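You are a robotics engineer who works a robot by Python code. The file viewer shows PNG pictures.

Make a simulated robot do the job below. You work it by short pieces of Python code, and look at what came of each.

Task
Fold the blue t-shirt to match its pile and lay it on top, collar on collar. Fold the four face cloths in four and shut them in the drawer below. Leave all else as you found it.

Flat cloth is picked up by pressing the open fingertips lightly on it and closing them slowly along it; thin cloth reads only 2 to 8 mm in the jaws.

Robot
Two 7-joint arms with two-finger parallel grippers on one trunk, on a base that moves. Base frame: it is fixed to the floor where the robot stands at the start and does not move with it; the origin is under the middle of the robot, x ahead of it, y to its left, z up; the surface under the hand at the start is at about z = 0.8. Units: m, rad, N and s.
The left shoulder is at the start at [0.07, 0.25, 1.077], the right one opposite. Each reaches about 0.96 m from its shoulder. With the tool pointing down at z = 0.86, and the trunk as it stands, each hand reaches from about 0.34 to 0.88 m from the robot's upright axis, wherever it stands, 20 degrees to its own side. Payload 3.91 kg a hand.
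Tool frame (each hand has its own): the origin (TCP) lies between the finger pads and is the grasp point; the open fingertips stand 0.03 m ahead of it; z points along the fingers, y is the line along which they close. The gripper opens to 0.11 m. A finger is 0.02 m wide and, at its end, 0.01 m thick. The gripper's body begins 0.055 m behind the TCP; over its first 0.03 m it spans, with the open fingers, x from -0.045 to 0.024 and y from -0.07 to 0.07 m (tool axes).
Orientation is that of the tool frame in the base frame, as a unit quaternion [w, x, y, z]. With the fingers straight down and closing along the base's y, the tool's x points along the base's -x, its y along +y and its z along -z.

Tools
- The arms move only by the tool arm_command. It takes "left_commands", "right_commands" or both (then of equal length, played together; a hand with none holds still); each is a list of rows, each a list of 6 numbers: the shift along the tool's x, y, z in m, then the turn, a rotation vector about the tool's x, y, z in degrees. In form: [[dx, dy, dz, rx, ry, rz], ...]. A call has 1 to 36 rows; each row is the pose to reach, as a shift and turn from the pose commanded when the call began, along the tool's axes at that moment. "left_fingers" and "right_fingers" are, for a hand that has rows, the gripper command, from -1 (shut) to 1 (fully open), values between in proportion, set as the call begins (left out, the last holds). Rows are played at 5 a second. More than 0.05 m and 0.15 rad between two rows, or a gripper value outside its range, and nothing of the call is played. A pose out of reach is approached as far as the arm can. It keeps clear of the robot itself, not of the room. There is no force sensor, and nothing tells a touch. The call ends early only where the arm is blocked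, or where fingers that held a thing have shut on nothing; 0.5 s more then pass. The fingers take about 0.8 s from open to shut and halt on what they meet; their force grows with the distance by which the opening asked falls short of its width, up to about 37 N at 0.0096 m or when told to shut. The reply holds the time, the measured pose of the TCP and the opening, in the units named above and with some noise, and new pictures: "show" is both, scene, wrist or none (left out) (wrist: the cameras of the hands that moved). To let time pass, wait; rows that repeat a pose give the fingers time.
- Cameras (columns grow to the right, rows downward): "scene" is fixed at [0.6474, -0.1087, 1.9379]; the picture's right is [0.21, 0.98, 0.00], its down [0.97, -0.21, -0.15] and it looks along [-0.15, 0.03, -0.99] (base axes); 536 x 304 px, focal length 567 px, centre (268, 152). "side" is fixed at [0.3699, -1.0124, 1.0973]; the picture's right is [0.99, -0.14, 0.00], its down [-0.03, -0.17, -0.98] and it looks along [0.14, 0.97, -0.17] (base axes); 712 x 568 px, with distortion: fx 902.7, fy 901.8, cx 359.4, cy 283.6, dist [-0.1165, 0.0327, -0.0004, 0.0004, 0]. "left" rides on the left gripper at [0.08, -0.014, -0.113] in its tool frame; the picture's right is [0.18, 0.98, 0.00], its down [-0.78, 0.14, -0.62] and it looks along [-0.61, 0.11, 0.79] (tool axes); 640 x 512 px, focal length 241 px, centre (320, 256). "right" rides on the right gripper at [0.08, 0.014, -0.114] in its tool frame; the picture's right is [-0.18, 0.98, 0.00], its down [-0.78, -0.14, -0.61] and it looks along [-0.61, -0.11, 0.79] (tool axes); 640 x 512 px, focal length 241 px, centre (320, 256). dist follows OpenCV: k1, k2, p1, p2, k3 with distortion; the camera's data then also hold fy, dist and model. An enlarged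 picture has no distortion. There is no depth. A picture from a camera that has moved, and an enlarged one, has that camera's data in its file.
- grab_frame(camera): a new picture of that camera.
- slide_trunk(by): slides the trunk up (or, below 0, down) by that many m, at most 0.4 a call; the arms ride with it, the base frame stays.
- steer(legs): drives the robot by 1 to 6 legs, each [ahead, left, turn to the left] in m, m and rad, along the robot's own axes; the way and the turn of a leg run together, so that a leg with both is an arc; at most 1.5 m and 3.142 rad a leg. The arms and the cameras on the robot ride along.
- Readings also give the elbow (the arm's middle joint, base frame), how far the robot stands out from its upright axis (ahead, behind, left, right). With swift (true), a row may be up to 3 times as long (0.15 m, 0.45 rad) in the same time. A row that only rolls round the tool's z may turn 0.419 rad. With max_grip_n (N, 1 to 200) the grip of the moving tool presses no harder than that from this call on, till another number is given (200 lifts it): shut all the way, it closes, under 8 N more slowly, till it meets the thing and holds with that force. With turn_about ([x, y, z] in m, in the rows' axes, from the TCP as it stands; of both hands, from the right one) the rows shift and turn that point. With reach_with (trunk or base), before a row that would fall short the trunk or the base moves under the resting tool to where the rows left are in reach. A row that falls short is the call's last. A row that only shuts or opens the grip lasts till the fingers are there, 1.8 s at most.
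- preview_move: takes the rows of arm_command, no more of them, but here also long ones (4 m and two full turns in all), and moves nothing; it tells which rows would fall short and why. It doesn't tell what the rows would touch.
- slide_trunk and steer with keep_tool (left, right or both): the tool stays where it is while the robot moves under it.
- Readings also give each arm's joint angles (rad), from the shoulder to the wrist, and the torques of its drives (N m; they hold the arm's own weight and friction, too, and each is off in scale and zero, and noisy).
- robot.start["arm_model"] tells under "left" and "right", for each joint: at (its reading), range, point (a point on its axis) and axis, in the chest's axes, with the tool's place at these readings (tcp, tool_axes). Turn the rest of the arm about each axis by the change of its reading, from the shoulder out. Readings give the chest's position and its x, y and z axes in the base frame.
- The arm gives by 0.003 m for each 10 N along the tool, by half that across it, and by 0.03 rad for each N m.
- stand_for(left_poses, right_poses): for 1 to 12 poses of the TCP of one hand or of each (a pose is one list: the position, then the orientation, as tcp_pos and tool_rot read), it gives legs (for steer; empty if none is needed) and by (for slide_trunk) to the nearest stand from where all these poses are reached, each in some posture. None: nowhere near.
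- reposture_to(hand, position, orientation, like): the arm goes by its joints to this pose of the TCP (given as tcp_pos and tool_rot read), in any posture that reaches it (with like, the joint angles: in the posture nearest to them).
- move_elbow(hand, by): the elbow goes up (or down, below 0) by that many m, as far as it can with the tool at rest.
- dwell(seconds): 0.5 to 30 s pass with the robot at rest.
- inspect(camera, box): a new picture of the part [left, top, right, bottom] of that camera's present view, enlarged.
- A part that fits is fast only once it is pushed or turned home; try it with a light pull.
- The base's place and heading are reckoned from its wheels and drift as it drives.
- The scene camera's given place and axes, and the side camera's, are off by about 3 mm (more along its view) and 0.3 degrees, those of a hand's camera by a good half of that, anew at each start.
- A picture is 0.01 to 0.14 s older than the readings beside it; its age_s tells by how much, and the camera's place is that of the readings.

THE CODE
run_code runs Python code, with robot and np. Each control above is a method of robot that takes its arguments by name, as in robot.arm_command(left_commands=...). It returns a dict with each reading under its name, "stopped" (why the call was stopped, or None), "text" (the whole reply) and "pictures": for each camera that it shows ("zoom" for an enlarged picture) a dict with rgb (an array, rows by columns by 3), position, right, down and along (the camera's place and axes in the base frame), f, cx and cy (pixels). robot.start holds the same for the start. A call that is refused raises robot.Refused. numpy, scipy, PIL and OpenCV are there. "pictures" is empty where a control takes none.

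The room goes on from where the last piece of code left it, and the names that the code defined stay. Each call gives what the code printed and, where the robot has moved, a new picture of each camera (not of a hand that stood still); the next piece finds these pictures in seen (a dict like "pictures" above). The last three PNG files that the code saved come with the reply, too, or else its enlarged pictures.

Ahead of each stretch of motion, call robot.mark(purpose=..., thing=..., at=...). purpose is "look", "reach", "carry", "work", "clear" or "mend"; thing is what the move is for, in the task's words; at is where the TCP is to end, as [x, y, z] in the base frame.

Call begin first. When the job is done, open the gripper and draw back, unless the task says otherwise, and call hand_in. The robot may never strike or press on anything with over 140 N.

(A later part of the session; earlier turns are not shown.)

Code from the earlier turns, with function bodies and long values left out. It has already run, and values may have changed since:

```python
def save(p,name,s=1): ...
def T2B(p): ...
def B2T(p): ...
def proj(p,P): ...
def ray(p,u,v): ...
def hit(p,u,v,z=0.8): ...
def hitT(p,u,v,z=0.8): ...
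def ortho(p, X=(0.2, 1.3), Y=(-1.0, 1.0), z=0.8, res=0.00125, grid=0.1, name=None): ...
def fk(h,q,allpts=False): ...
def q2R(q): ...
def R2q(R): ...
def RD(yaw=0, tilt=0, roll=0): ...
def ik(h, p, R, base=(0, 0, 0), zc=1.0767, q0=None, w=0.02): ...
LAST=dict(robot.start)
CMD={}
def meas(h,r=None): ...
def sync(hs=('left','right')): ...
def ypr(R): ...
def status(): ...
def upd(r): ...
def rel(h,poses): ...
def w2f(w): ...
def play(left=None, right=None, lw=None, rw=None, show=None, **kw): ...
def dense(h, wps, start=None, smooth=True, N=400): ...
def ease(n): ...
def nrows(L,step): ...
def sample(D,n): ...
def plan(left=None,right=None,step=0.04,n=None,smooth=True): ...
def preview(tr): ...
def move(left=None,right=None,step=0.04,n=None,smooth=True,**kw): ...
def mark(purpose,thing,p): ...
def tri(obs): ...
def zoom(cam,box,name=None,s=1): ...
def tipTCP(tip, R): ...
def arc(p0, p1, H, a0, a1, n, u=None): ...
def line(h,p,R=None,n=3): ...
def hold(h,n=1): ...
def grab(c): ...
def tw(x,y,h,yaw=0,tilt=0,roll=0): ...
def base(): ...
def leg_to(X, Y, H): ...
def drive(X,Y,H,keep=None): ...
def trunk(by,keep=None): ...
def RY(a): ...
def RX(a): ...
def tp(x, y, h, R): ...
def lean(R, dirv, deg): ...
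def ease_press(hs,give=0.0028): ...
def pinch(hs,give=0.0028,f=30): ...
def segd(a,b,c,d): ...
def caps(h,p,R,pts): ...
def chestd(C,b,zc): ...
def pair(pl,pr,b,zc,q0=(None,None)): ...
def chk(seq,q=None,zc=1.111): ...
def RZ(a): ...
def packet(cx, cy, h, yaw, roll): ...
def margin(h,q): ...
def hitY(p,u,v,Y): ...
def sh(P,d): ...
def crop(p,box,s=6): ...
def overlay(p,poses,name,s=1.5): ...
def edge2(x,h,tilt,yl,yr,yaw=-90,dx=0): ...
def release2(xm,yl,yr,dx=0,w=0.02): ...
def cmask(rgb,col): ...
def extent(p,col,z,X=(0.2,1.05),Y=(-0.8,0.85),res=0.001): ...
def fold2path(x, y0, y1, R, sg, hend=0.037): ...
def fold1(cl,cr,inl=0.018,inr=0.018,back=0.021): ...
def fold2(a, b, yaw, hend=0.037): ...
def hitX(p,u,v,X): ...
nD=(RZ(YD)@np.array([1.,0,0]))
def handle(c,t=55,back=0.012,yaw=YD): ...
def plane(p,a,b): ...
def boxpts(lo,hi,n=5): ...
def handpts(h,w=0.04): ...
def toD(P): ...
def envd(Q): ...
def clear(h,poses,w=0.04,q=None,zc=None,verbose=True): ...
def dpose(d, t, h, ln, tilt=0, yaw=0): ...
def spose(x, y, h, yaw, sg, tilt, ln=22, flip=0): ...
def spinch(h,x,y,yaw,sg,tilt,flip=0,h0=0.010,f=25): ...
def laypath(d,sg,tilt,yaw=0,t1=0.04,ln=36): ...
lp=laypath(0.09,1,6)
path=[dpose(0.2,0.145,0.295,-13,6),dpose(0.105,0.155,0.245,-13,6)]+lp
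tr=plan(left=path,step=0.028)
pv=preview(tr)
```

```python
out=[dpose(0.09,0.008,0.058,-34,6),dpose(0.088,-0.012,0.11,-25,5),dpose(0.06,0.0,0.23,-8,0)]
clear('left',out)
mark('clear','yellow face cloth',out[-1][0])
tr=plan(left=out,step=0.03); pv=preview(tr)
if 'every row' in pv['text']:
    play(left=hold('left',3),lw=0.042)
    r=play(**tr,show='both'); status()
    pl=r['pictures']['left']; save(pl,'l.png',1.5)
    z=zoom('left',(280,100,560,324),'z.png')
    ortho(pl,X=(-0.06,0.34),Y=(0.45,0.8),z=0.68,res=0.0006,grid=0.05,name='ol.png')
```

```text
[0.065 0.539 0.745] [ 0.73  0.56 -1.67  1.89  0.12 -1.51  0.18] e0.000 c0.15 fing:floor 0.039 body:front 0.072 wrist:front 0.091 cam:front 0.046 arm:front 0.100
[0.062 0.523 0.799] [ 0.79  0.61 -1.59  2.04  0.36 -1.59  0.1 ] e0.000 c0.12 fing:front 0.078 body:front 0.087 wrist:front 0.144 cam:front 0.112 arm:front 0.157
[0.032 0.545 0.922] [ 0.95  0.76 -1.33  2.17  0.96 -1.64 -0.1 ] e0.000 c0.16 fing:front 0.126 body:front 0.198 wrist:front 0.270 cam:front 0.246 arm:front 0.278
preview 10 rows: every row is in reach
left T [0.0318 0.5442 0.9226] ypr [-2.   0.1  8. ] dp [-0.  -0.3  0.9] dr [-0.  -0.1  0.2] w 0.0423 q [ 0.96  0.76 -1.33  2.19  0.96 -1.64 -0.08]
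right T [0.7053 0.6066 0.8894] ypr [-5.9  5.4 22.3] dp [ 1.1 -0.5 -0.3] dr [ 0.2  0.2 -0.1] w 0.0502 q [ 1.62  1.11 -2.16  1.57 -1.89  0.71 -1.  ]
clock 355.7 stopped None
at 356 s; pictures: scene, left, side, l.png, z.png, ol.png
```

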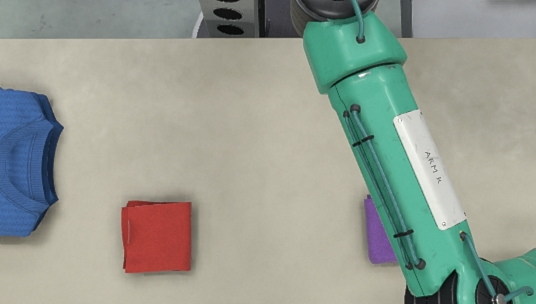

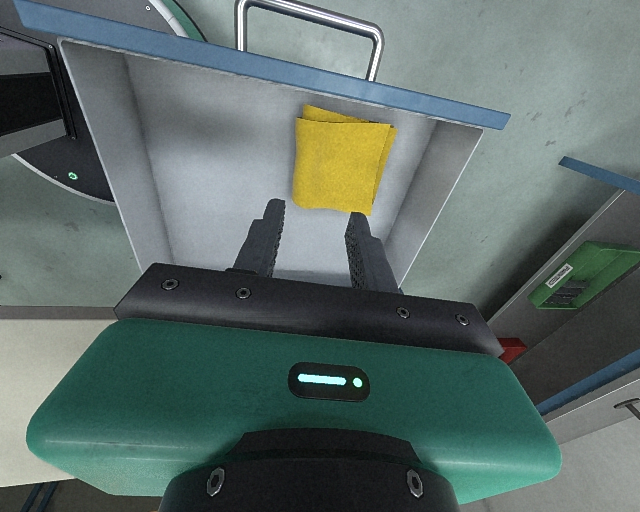

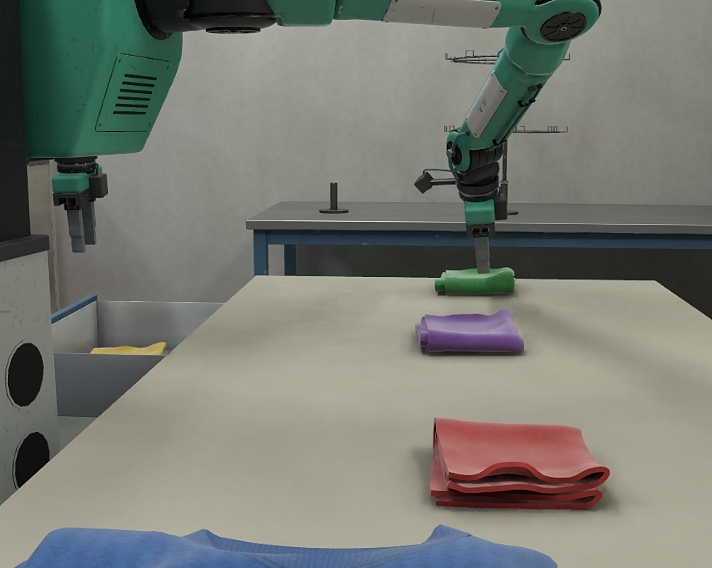

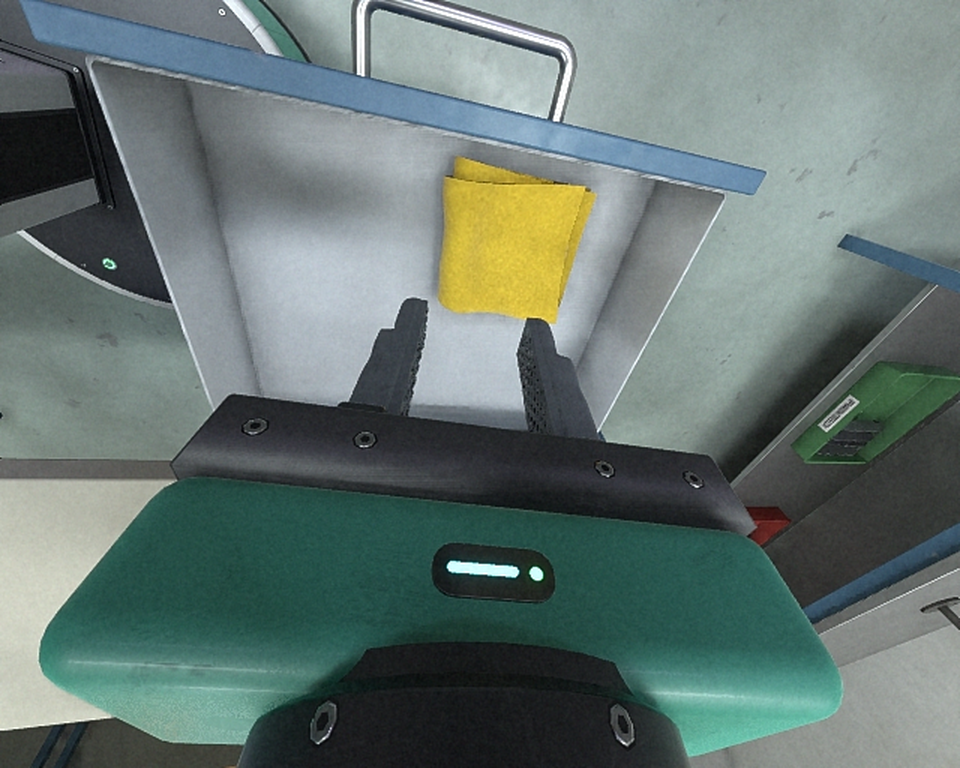

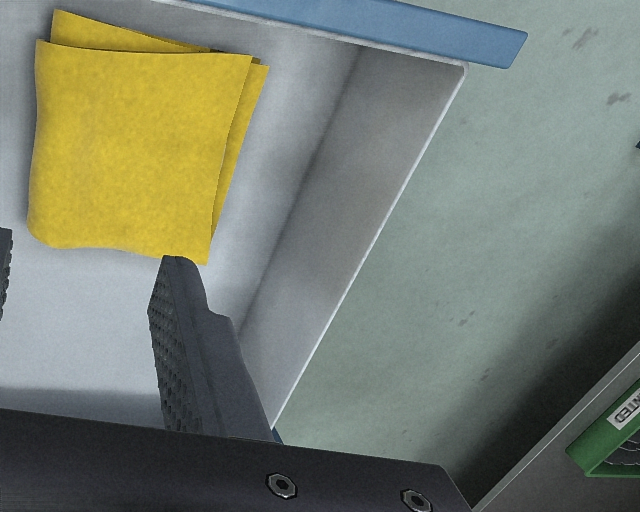

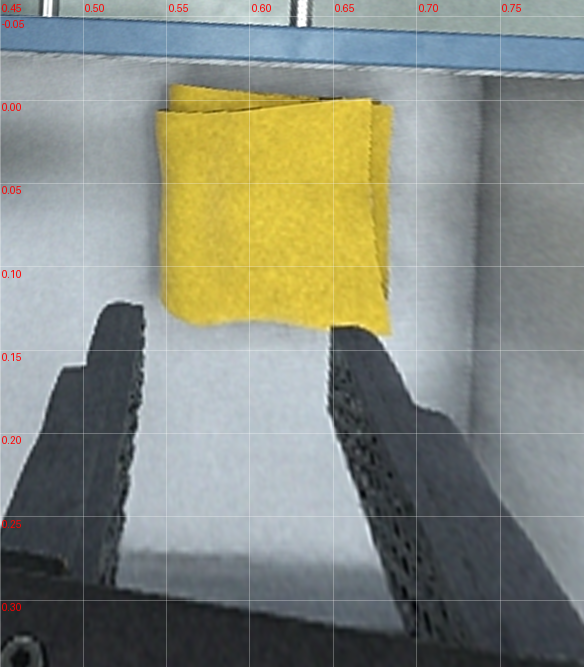

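```python
mark('reach','green face cloth',spose(0.706,0.64,0.012,-3.5,1,-6)[0])
r=play(right=line('right',*spose(0.7055,0.641,0.012,-3.5,1,-6),n=5),show='both'); status()
z=zoom('right',(200,40,480,300),'z.png')
dz=meas('right')[0][2]-CMD['right'][0][2]; print('give',dz)
```

```text
left T [0.0314 0.5437 0.9224] ypr [-2.   0.1  8.1] dp [-0.4 -0.8  0.7] dr [ 0.1 -0.1  0.2] w 0.0423 q [ 0.95  0.76 -1.33  2.19  0.95 -1.64 -0.08]
right T [0.7034 0.6271 0.8457] ypr [-5.9  5.5 21.8] dp [ 1.7 -3.   6. ] dr [-0.3  0.  -0.2] w 0.0502 q [ 1.51  1.01 -2.14  1.44 -1.86  0.64 -1.  ]
clock 357.1 stopped None
give 0.006036860668041322
at 357 s; pictures: scene, right, side, z.png
```

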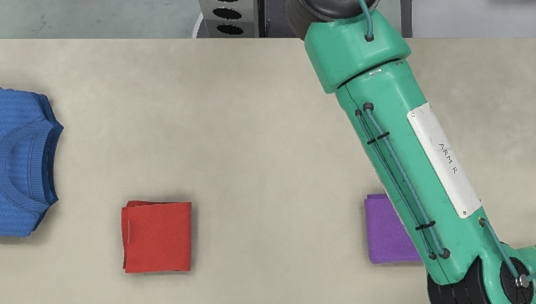

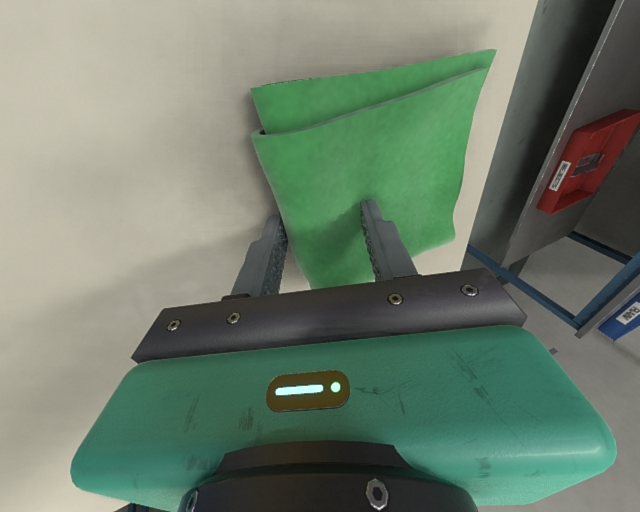

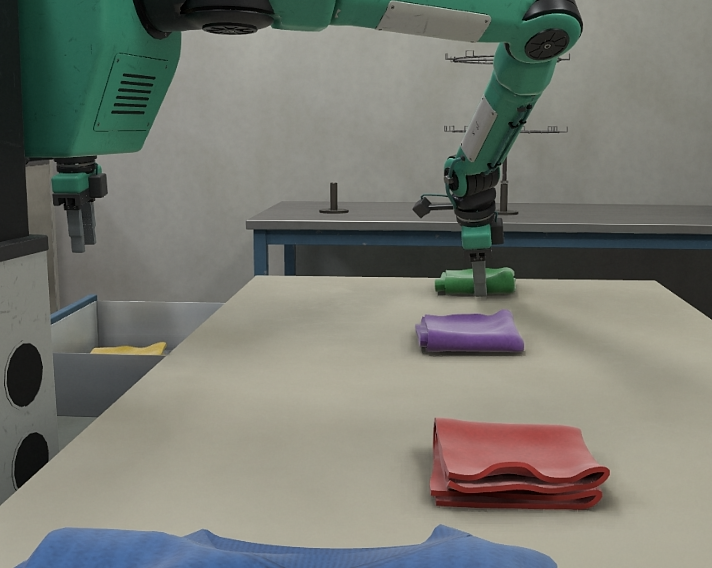

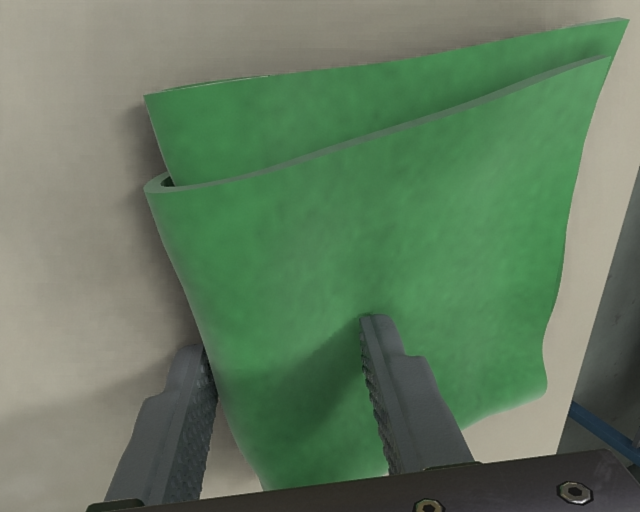

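```python
r=spinch('right',0.7055,0.639,-3.5,1,-6,h0=0.0115); status()
if LAST['right_grip_width']>0.012:
    mark('carry','green face cloth',dpose(0.243,0.05,0.033,-36,-6)[0])
    path=[spose(0.705,0.662,0.05,-3.5,1,-6,22),spose(0.69,0.685,0.12,-3,1,-6,18),spose(0.6,0.688,0.18,-2.5,1,-6,14),spose(0.48,0.688,0.185,-2.2,1,-6,13)]
    park=(np.array([-0.2,0.56,0.87]),lean(RD(75),-nD[:2],25))
    tr=plan(right=path,left=[park],step=0.03); pv=preview(tr)
    if 'every row' in pv['text']:
        r=play(**tr,show='both'); status()
        z2=zoom('side',(280,130,460,280),'z2.png')
```

```text
w 0.0476
left T [0.031  0.5443 0.9225] ypr [-2.   0.1  8.1] dp [-0.8 -0.2  0.8] dr [ 0.1 -0.1  0.2] w 0.0423 q [ 0.96  0.76 -1.33  2.19  0.96 -1.64 -0.08]
right T [0.7024 0.6416 0.8406] ypr [-5.7  5.3 22.3] dp [-0.1  0.6  3.4] dr [0.3 0.3 0.1] w 0.0194 q [ 1.49  0.98 -2.13  1.4  -1.84  0.62 -1.02]
clock 359.4 stopped None
preview 17 rows: every row is in reach
left T [-0.1996  0.5592  0.8706] ypr [ 76.2   5.2 -24.4] dp [ 0.4 -0.8  0.6] dr [-0.   0.1  0.1] w 0.0423 q [ 0.53  1.42 -1.06  2.    1.62 -0.89  0.32]
right T [0.4778 0.6808 1.0141] ypr [-3.4  6.1 13.4] dp [ 1.2 -0.6  0. ] dr [ 0.3 -0.2  0.2] w 0.0119 q [ 1.81  0.71 -2.07  1.67 -1.68  1.13 -0.72]
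clock 364.2 stopped None
at 365 s; pictures: scene, right, left, side, z2.png
```

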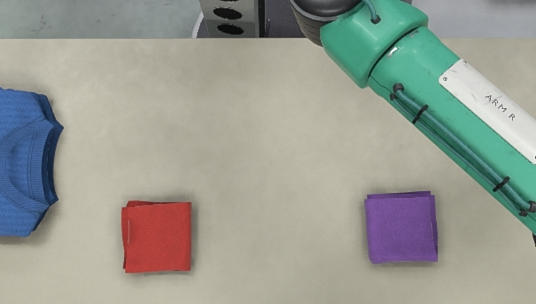

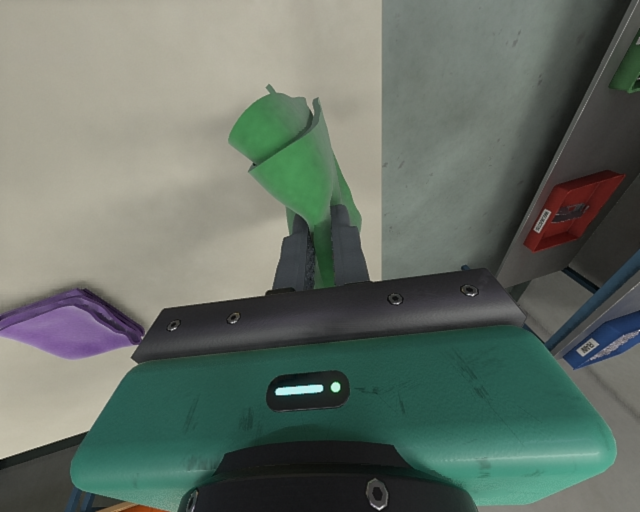

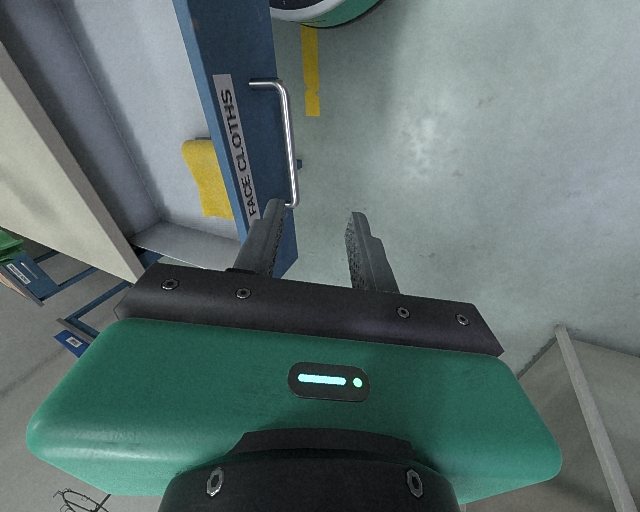

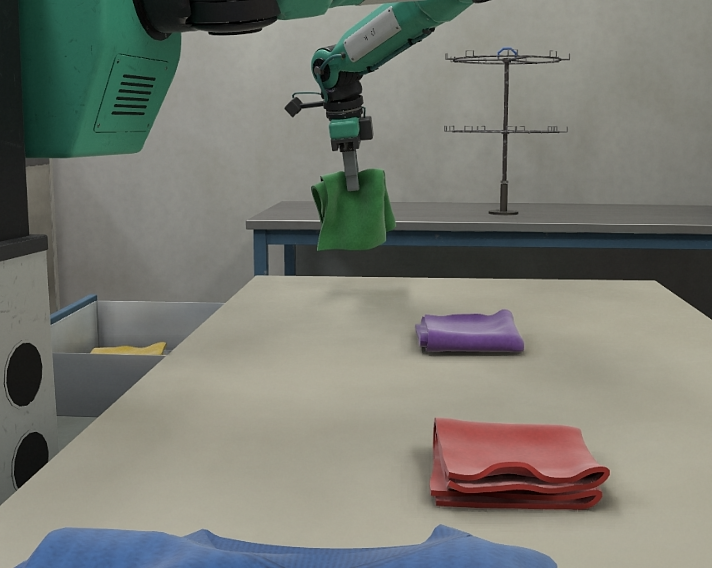

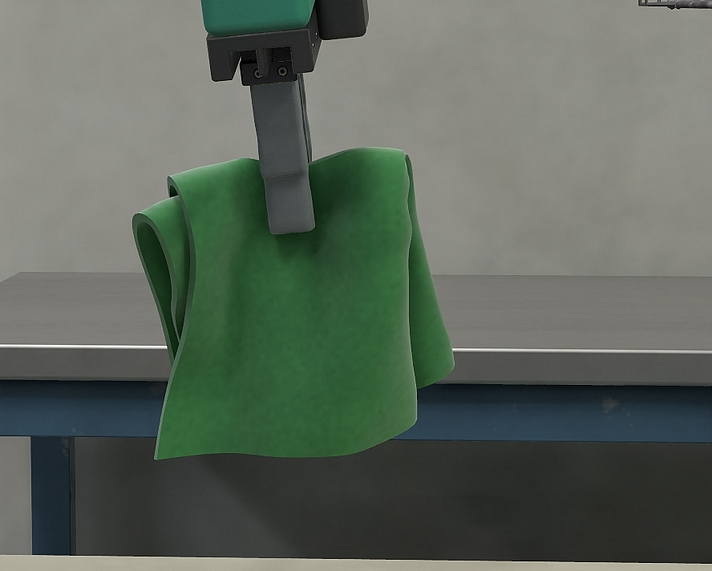

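```python
def laypath(d,sg,tilt,yaw=0,t1=0.05,ln=36,dd=(0,0,0,0,0)):
    return [dpose(d+e,sg*(t1+a),h,-sg*l,tilt,yaw) for (a,h,l),e in zip(((0.105,0.17,13),(0.098,0.114,17),(0.066,0.086,24),(0.032,0.059,31),(0,0.033,ln)),dd)]
lp=laypath(0.245,1,-6,t1=0.05,dd=(-0.025,-0.005,0,0,0))
path=[dpose(0.33,0.145,0.31,-13,-6),dpose(0.222,0.152,0.255,-13,-6)]+lp
clear('right',path)
tr=plan(right=path,step=0.028); pv=preview(tr)
if 'every row' in pv['text']:
    r=play(**tr,show='both'); status()
    z=zoom('left',(60,60,300,260),'z.png')
```

```text
[0.304 0.677 1.001] [ 1.75  0.39 -2.02  1.66 -1.69  1.18 -0.4 ] e0.000 c0.27 fing:table 0.164 body:table 0.236 wrist:table 0.310 cam:table 0.296 arm:table 0.330
[0.196 0.688 0.946] [ 1.64  0.13 -2.01  1.48 -1.72  1.17 -0.29] e0.000 c0.24 fing:table 0.130 body:table 0.193 wrist:table 0.269 cam:front 0.278 arm:table 0.290
[0.194 0.691 0.861] [ 1.5   0.08 -2.08  1.36 -1.81  1.08 -0.28] e0.000 c0.24 fing:table 0.074 body:table 0.112 wrist:table 0.188 cam:far 0.199 arm:table 0.211
[0.214 0.681 0.805] [ 1.43  0.1  -2.14  1.37 -1.98  0.99 -0.17] e0.000 c0.24 fing:far 0.031 body:table 0.047 wrist:table 0.124 cam:far 0.149 arm:table 0.148
[0.218 0.646 0.775] [ 1.37  0.14 -2.18  1.49 -2.27  1.    0.09] e0.000 c0.22 fing:table 0.045 body:table 0.018 wrist:table 0.086 cam:front 0.146 arm:table 0.112
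[0.216 0.608 0.747] [ 1.29  0.15 -2.22  1.58 -2.55  1.08  0.3 ] e0.000 c0.20 fing:floor 0.042 body:table 0.018 wrist:table 0.051 cam:front 0.130 arm:table 0.078
[0.215 0.574 0.719] [ 1.21  0.15 -2.26  1.61 -2.75  1.16  0.45] e0.000 c0.18 fing:floor 0.013 body:table 0.018 wrist:table 0.028 cam:front 0.121 arm:table 0.050
preview 23 rows: every row is in reach
left T [-0.1998  0.5599  0.8704] ypr [ 76.2   5.2 -24.4] dp [ 0.2 -0.1  0.4] dr [-0.   0.1  0.1] w 0.0423 q [ 0.53  1.42 -1.06  1.99  1.62 -0.89  0.32]
right T [0.2161 0.5742 0.7187] ypr [-5.8  5.1 36.2] dp [ 1.2  0.  -0.4] dr [ 0.  -0.3 -0. ] w 0.0119 q [ 1.25  0.13 -2.32  1.63 -2.74  1.16  0.5 ]
clock 369.7 stopped None
at 370 s; pictures: scene, right, side, z.png
```

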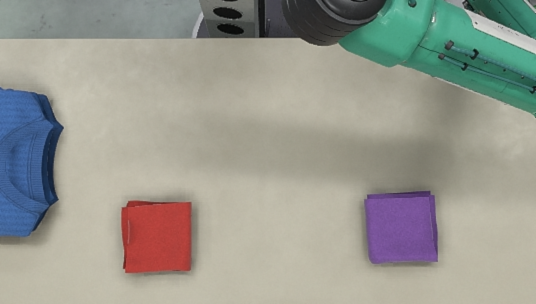

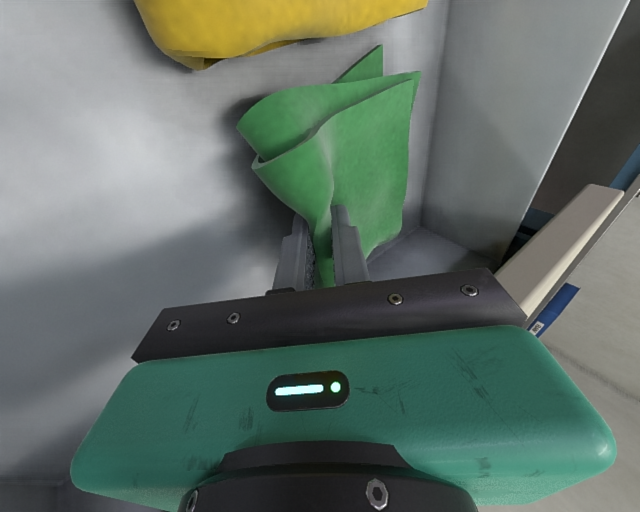

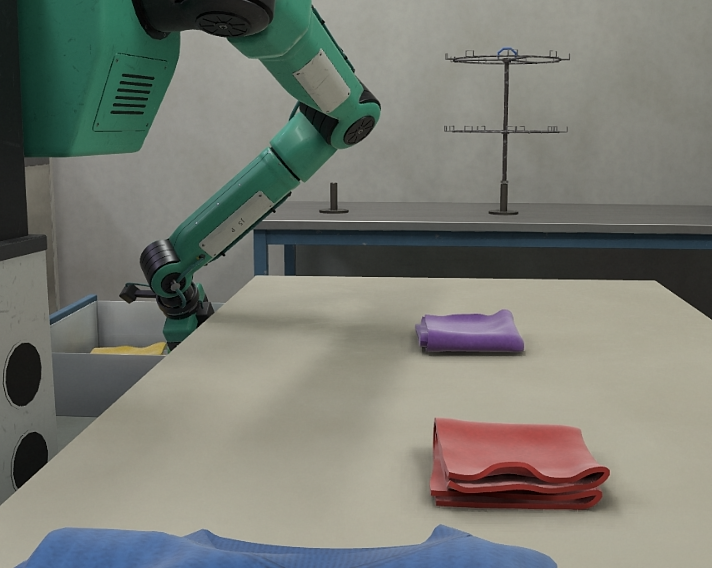

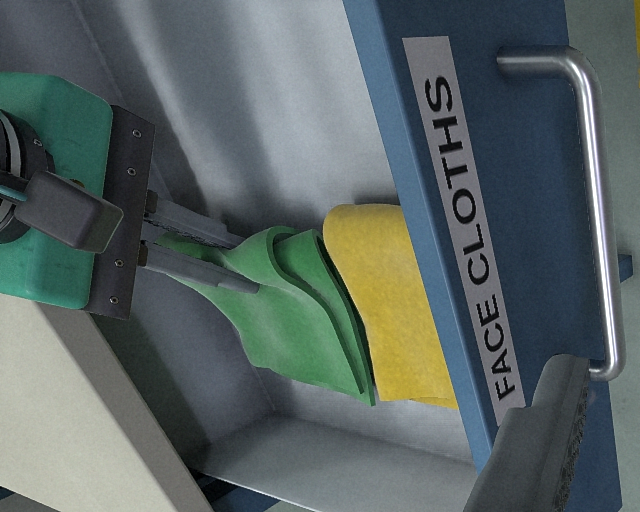

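```python
out=[dpose(0.243,0.018,0.058,-34,-6),dpose(0.235,-0.002,0.11,-25,-5),dpose(0.235,-0.01,0.225,-8,0,-15)]
q=clear('right',out)
mark('clear','green face cloth',out[-1][0])
tr=plan(right=out,step=0.03); pv=preview(tr)
if 'every row' in pv['text']:
    play(right=hold('right',3),rw=0.042)
    r=play(**tr,show='both'); status()
    pr=r['pictures']['right']
    ortho(pr,X=(-0.06,0.34),Y=(0.33,0.8),z=0.68,res=0.0006,grid=0.05,name='or.png')
    z=zoom('left',(60,60,300,260),'z.png')
print('purple')
q=clear('right',[tp(0.42,0.42,0.13,RD(-80)),tp(0.6,0.25,0.1,RD(-150)),spose(0.655,0.21,0.06,0,1,-6,flip=-180),spose(0.655,0.23,0.012,0,1,-6,flip=-180)])
print('red yaw 0')
q=clear('right',[tp(0.42,0.35,0.13,RD(-10)),tp(0.62,0.1,0.12,RD(-10)),spose(0.66,-0.14,0.06,0,-1,-6),spose(0.66,-0.16,0.012,0,-1,-6)])
print('red yaw 180')
q=clear('right',[tp(0.42,0.35,0.13,RD(-70)),tp(0.62,0.1,0.12,RD(-140)),spose(0.66,-0.14,0.06,0,-1,-6,flip=-180),spose(0.66,-0.16,0.012,0,-1,-6,flip=-180)])
```

```text
[0.212 0.543 0.745] [ 1.28  0.14 -2.3   1.74 -2.69  1.22  0.51] e0.000 c0.16 fing:floor 0.039 body:table 0.020 wrist:table 0.047 cam:front 0.126 arm:table 0.073
[0.204 0.527 0.799] [ 1.39  0.18 -2.23  1.87 -2.44  1.2   0.39] e0.000 c0.15 fing:table 0.054 body:table 0.035 wrist:table 0.109 cam:front 0.156 arm:table 0.135
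[0.206 0.528 0.917] [ 1.53  0.34 -1.97  1.96 -1.92  1.2   0.26] e0.000 c0.18 fing:table 0.102 body:table 0.165 wrist:table 0.237 cam:table 0.254 arm:table 0.256
preview 10 rows: every row is in reach
left T [-0.1998  0.5598  0.8704] ypr [ 76.2   5.2 -24.4] dp [ 0.2 -0.2  0.4] dr [-0.   0.1  0.1] w 0.0423 q [ 0.53  1.42 -1.06  1.99  1.62 -0.89  0.32]
right T [0.2072 0.5275 0.9164] ypr [-16.8  -2.2   8. ] dp [ 1.  -0.4 -0.3] dr [0.3 0.1 0.2] w 0.042 q [ 1.57  0.33 -2.    1.99 -1.92  1.18  0.3 ]
clock 373.1 stopped None
purple
[0.42 0.42 0.96] [ 1.64  1.02 -2.03  2.31 -1.82  1.25  0.97] e0.000 c0.15 fing:table 0.130 body:table 0.215 wrist:table 0.285 cam:table 0.262 arm:table 0.295
[0.6  0.25 0.93] [ 1.54  1.85 -2.08  2.4  -1.98  1.22  1.48] e0.000 c0.26 fing:table 0.100 body:table 0.185 wrist:table 0.255 cam:table 0.232 arm:table 0.265
[0.652 0.199 0.888] [ 1.73  2.32 -2.35  2.35 -2.29  0.82  1.66] e0.000 c0.32 fing:table 0.047 body:table 0.108 wrist:table 0.184 cam:table 0.175 arm:table 0.208
[0.652 0.219 0.84 ] [ 1.77  2.17 -2.54  2.25 -2.46  0.72  1.87] e0.000 c0.32 fing:table 0.000 body:table 0.060 wrist:table 0.136 cam:table 0.127 arm:table 0.160
red yaw 0
[0.42 0.35 0.96] [ 1.72  1.09 -2.2   2.48 -1.91  1.22 -0.16] e0.003 c0.11 fing:table 0.130 body:table 0.215 wrist:table 0.285 cam:table 0.262 arm:table 0.294
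[0.62 0.1  0.95] [ 1.21  2.34 -1.95  2.48 -1.94  0.99 -1.37] e0.003 c0.26 fing:table 0.120 body:table 0.205 wrist:table 0.275 cam:table 0.252 arm:table 0.284
[ 0.657 -0.129  0.888] [ 1.06  2.43 -2.34  2.24 -2.33  0.86 -1.63] e0.000 c0.33 fing:table 0.047 body:table 0.110 wrist:table 0.184 cam:table 0.157 arm:table 0.208
[ 0.657 -0.149  0.84 ] [ 1.19  2.4  -2.5   2.13 -2.42  0.83 -1.6 ] e0.000 c0.35 fing:table 0.000 body:table 0.062 wrist:table 0.136 cam:table 0.109 arm:table 0.160
red yaw 180
[0.42 0.35 0.96] [ 1.62  1.12 -2.08  2.48 -1.92  1.28  0.87] e0.003 c0.09 fing:table 0.130 body:table 0.215 wrist:table 0.285 cam:table 0.262 arm:table 0.294
[0.62 0.1  0.95] [ 1.35  2.38 -2.    2.48 -1.95  1.1   0.85] e0.003 c0.28 fing:table 0.120 body:table 0.205 wrist:table 0.275 cam:table 0.252 arm:table 0.284
[ 0.657 -0.129  0.888] [ 1.19  2.54 -2.33  2.24 -2.31  0.97  1.38] e0.000 c0.33 fing:table 0.047 body:table 0.108 wrist:table 0.184 cam:table 0.187 arm:table 0.208
[ 0.657 -0.149  0.84 ] [ 1.31  2.51 -2.48  2.13 -2.4   0.93  1.39] e0.000 c0.34 fing:table 0.000 body:table 0.060 wrist:table 0.136 cam:table 0.139 arm:table 0.160
at 373 s; pictures: scene, right, side, or.png, z.png
```

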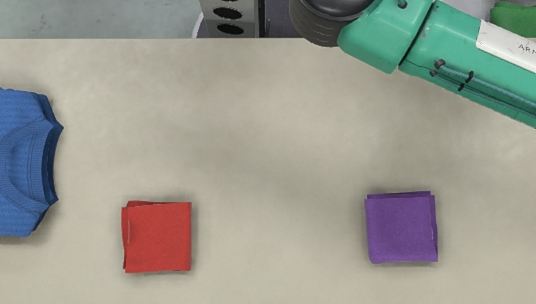

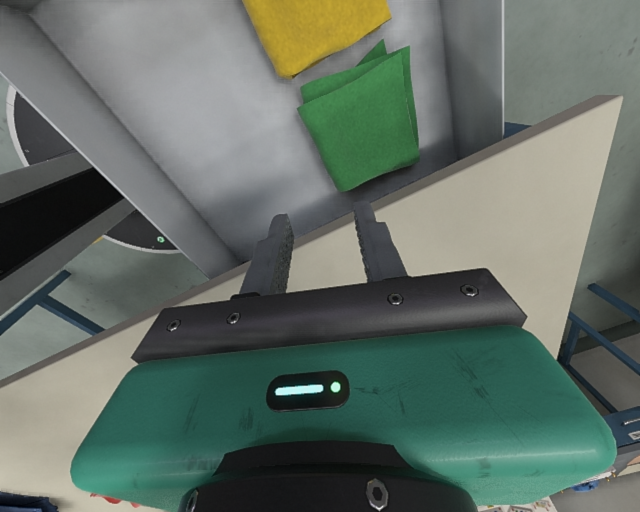

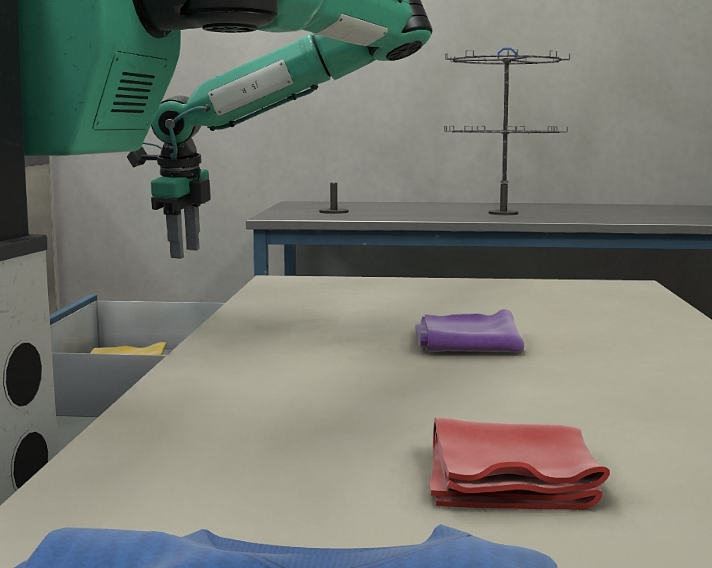

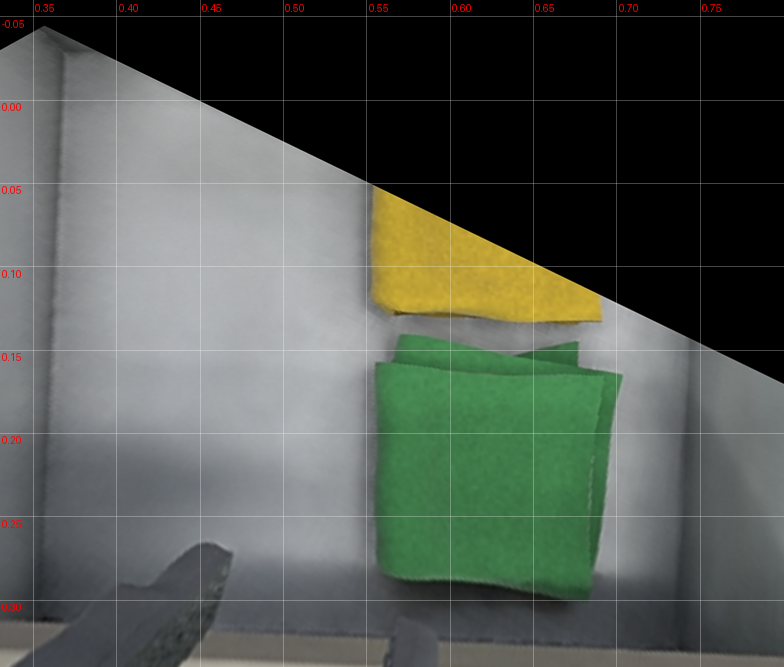

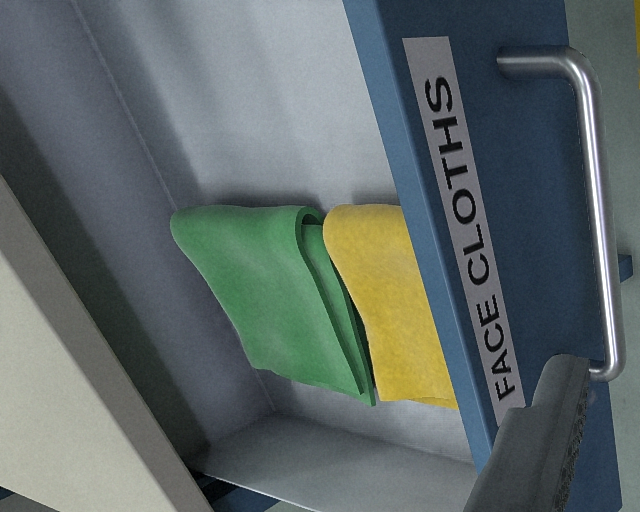

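```python
hov=spose(0.657,0.212,0.062,0,1,-6,flip=-180)
path=[tp(0.4,0.5,0.115,RD(-65)),tp(0.58,0.38,0.115,RX(6)@RD(-125)),hov]
mark('reach','purple face cloth',spose(0.657,0.232,0.012,0,1,-6,flip=-180)[0])
tr=plan(right=path,step=0.04); pv=preview(tr)
pv2=preview(plan(right=path+[spose(0.657,0.245,0.008,0,1,-6,flip=-180),spose(0.657,0.29,0.12,0,1,-6,18,flip=-180),spose(0.62,0.37,0.17,20,1,-6,13,flip=-180)],n=36))
if 'every row' in pv['text'] and 'every row' in pv2['text']:
    r=play(**tr,rw=0.05,show='both'); status()
    pr=r['pictures']['right']
    ortho(pr,X=(0.53,0.78),Y=(0.14,0.42),z=0.818,res=0.0004,grid=0.02,name='or.png')
```

```text
preview 24 rows: every row is in reach
preview 36 rows: every row is in reach
left T [-0.1989  0.5595  0.871 ] ypr [ 76.2   5.2 -24.4] dp [ 1.1 -0.5  1. ] dr [-0.   0.1  0.1] w 0.0423 q [ 0.54  1.42 -1.06  1.99  1.62 -0.9   0.32]
right T [0.6555 0.2006 0.8897] ypr [177.8  -5.6 -22.2] dp [ 1.7 -0.3  0. ] dr [ 0.1 -0.   0.1] w 0.0499 q [ 1.63  2.27 -2.3   2.34 -2.29  0.75  1.72]
clock 378.4 stopped None
at 378 s; pictures: scene, right, side, or.png
```

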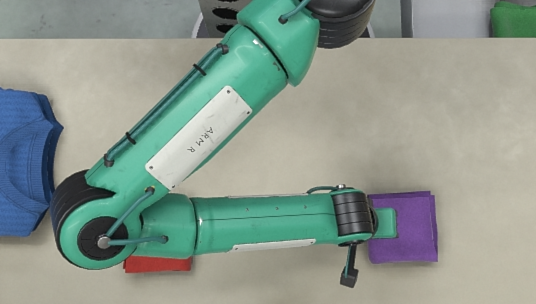

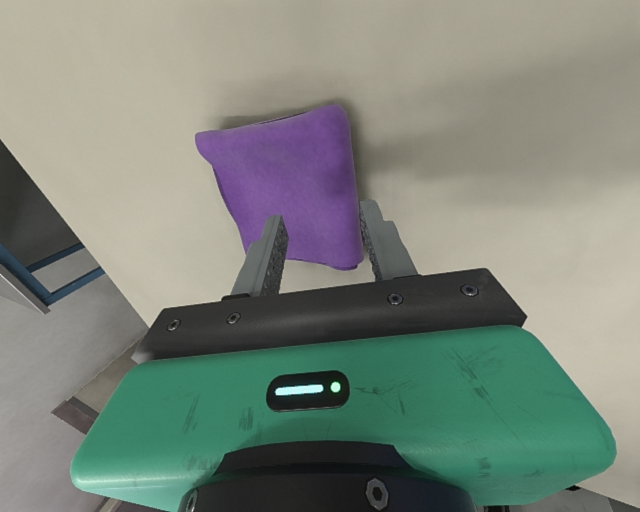

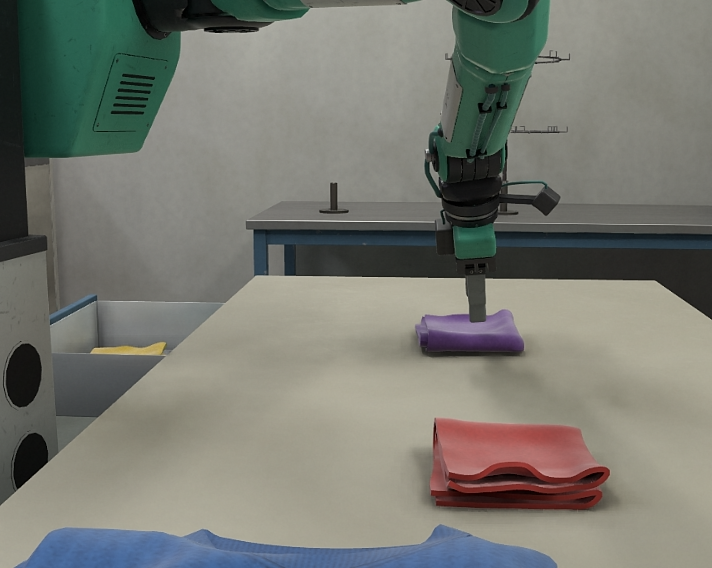

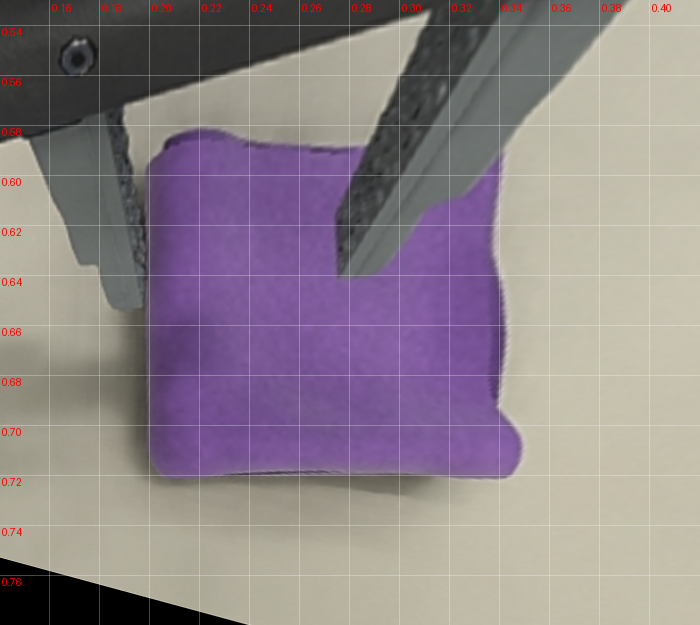

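```python
r=play(right=line('right',*spose(0.651,0.2235,0.011,0,1,-6,flip=-180),n=5),show='both'); status()
z=zoom('right',(160,60,440,300),'z.png')
dz=meas('right')[0][2]-CMD['right'][0][2]; print('give',dz)
```

```text
left T [-0.1993  0.5591  0.871 ] ypr [ 76.2   5.2 -24.4] dp [ 0.7 -0.9  1. ] dr [-0.   0.1  0.1] w 0.0423 q [ 0.53  1.42 -1.06  1.99  1.62 -0.9   0.32]
right T [0.6502 0.2117 0.8411] ypr [177.9  -5.8 -22. ] dp [ 2.4 -0.7  2.4] dr [-0.1 -0.2  0.2] w 0.0496 q [ 1.77  2.22 -2.52  2.26 -2.44  0.73  1.8 ]
clock 379.6 stopped None
give 0.002436860668041274
at 380 s; pictures: scene, right, side, z.png
```

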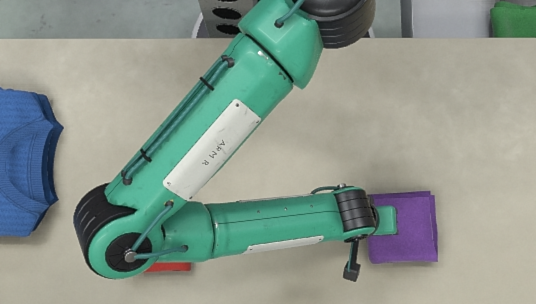

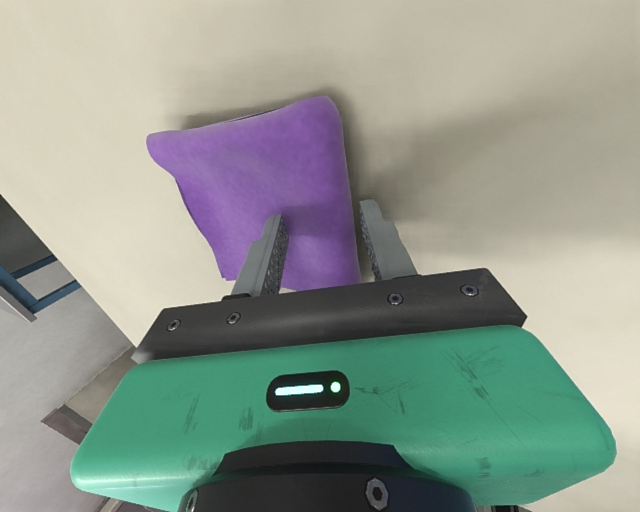

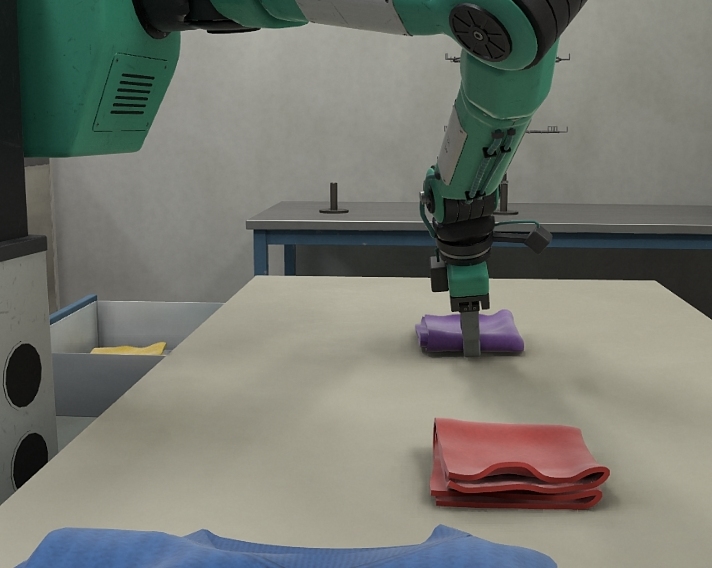

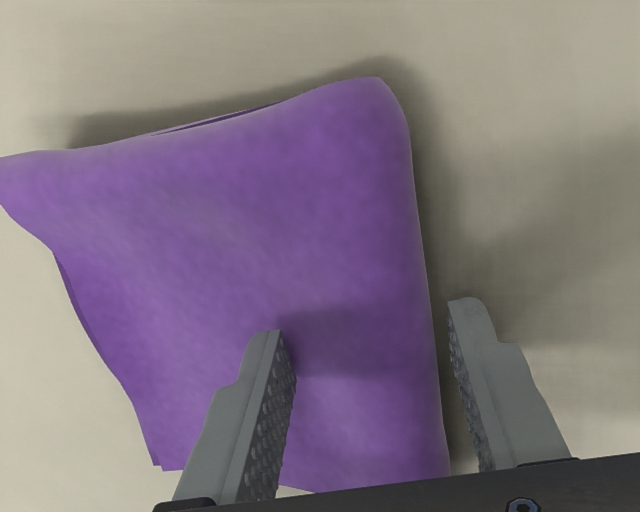

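```python
r=spinch('right',0.651,0.2245,0,1,-6,flip=-180,h0=0.008); status()
if LAST['right_grip_width']>0.012:
    mark('carry','purple face cloth',dpose(0.09,-0.06,0.033,36,6)[0])
    S_=lambda x,y,h,yaw,ln: spose(x,y,h,yaw,1,-6,ln,flip=-180)
    path=[S_(0.652,0.25,0.05,0,22),S_(0.65,0.285,0.118,3,18),S_(0.615,0.375,0.168,28,13),S_(0.46,0.47,0.175,85,12),S_(0.3,0.46,0.172,135,12)]
    tr=plan(right=path,step=0.033); pv=preview(tr)
    if 'every row' in pv['text']:
        r=play(**tr,show='both'); status()
        z2=zoom('side',(120,130,320,290),'z2.png')
```

```text
w 0.0444
left T [-0.2002  0.5585  0.871 ] ypr [ 76.2   5.3 -24.4] dp [-0.2 -1.5  1. ] dr [0.1 0.1 0.1] w 0.0423 q [ 0.53  1.42 -1.06  1.99  1.62 -0.89  0.32]
right T [0.6484 0.2241 0.8371] ypr [177.8  -5.6 -21.3] dp [ 0.6 -2.3  3.4] dr [-0.8  0.  -0.1] w 0.029 q [ 1.78  2.14 -2.54  2.25 -2.47  0.73  1.9 ]
clock 381.3 stopped None
preview 27 rows: every row is in reach
left T [-0.1995  0.5594  0.8705] ypr [ 76.2   5.2 -24.4] dp [ 0.5 -0.6  0.5] dr [-0.   0.1  0.1] w 0.0423 q [ 0.53  1.42 -1.06  1.99  1.62 -0.89  0.32]
right T [0.3078 0.4613 1.0013] ypr [-46.2  -6.1 -12. ] dp [ 1.2 -0.9  0.1] dr [0.2 0.1 0.1] w 0.0113 q [ 1.68  0.78 -1.91  2.22 -1.52  1.12  0.42]
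clock 387.4 stopped None
at 388 s; pictures: scene, right, side, z2.png
```

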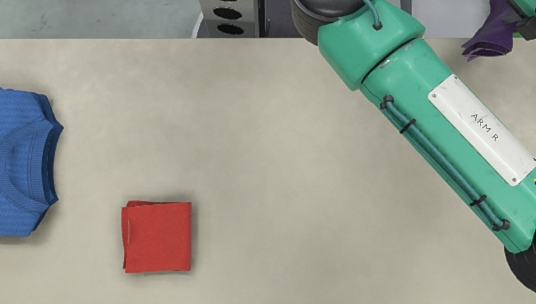

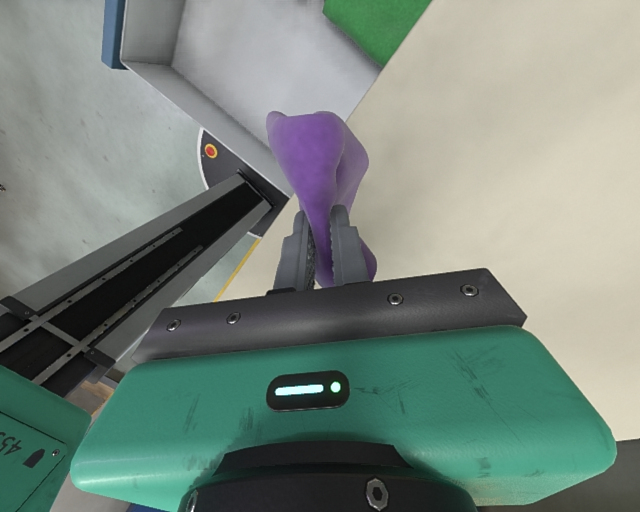

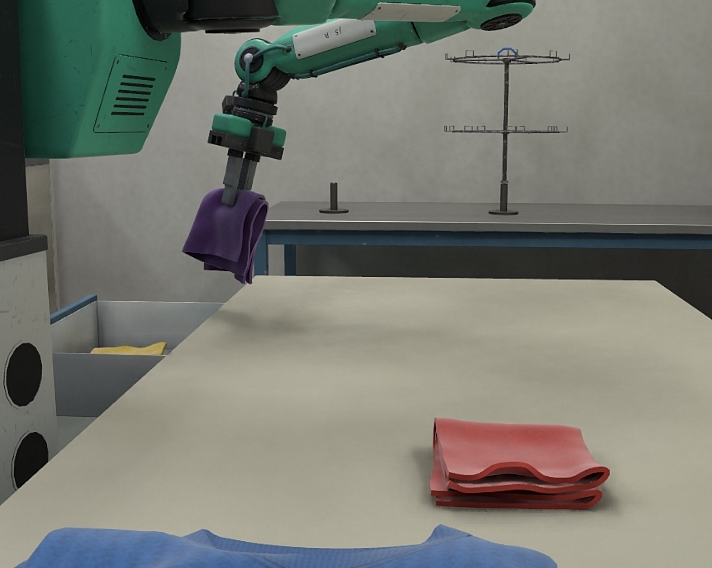

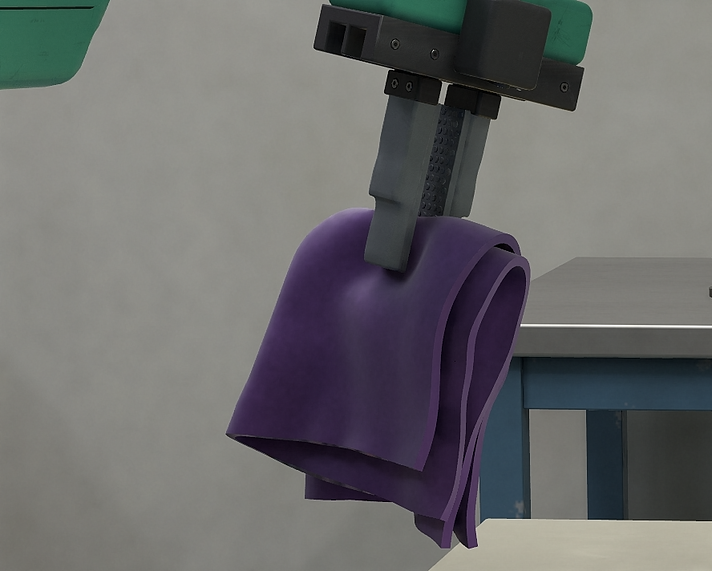

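```python
d=0.09
path=[dpose(0.2,-0.115,0.3,8,6,-14),dpose(0.1,-0.128,0.235,6,6),dpose(d,-0.143,0.165,12,6),dpose(d,-0.145,0.122,17,6),dpose(d,-0.115,0.089,24,6),dpose(d,-0.082,0.06,31,6),dpose(d,-0.05,0.033,36,6)]
clear('right',path)
tr=plan(right=path,step=0.028); pv=preview(tr)
if 'every row' in pv['text']:
    r=play(**tr,show='both'); status()
    z=zoom('left',(60,0,300,200),'z.png')
```

```text
[0.171 0.432 0.992] [ 1.64  0.34 -1.88  2.13 -1.53  1.18  0.28] e0.000 c0.09 fing:table 0.176 body:table 0.233 wrist:table 0.309 cam:table 0.323 arm:table 0.331
[0.07  0.422 0.927] [ 1.52  0.05 -1.93  1.96 -1.67  1.13  0.2 ] e0.000 c0.07 fing:near 0.144 body:front 0.221 wrist:table 0.279 cam:front 0.262 arm:table 0.300
[0.06  0.411 0.856] [ 1.38  0.02 -2.    1.83 -1.67  1.07  0.11] e0.000 c0.11 fing:near 0.076 body:front 0.146 wrist:front 0.214 cam:front 0.186 arm:front 0.237
[0.06  0.411 0.813] [ 1.29  0.01 -2.02  1.71 -1.61  1.06 -0.01] e0.000 c0.14 fing:near 0.040 body:front 0.106 wrist:front 0.168 cam:front 0.137 arm:front 0.193
[0.061 0.445 0.778] [ 1.19  0.   -1.98  1.48 -1.46  1.12 -0.26] e0.000 c0.18 fing:near 0.055 body:front 0.081 wrist:front 0.130 cam:front 0.094 arm:front 0.157
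[0.063 0.481 0.748] [ 1.11 -0.05 -1.93  1.2  -1.34  1.24 -0.5 ] e0.000 c0.18 fing:floor 0.043 body:front 0.073 wrist:front 0.097 cam:front 0.053 arm:front 0.123
[0.064 0.515 0.719] [ 1.03 -0.14 -1.9   0.89 -1.26  1.36 -0.7 ] e0.000 c0.15 fing:floor 0.013 body:floor 0.056 wrist:front 0.073 cam:front 0.017 arm:front 0.096
preview 22 rows: every row is in reach
left T [-0.1996  0.5595  0.8705] ypr [ 76.2   5.2 -24.4] dp [ 0.4 -0.5  0.5] dr [-0.   0.1  0.1] w 0.0423 q [ 0.53  1.42 -1.06  2.    1.62 -0.89  0.32]
right T [0.0656 0.5152 0.7186] ypr [ -5.5  -4.7 -36.3] dp [ 1.8  0.2 -0.5] dr [-0.1 -0.1  0.2] w 0.011 q [ 1.05 -0.13 -1.93  0.93 -1.24  1.34 -0.69]
clock 393.5 stopped None
at 393 s; pictures: scene, right, side, z.png
```

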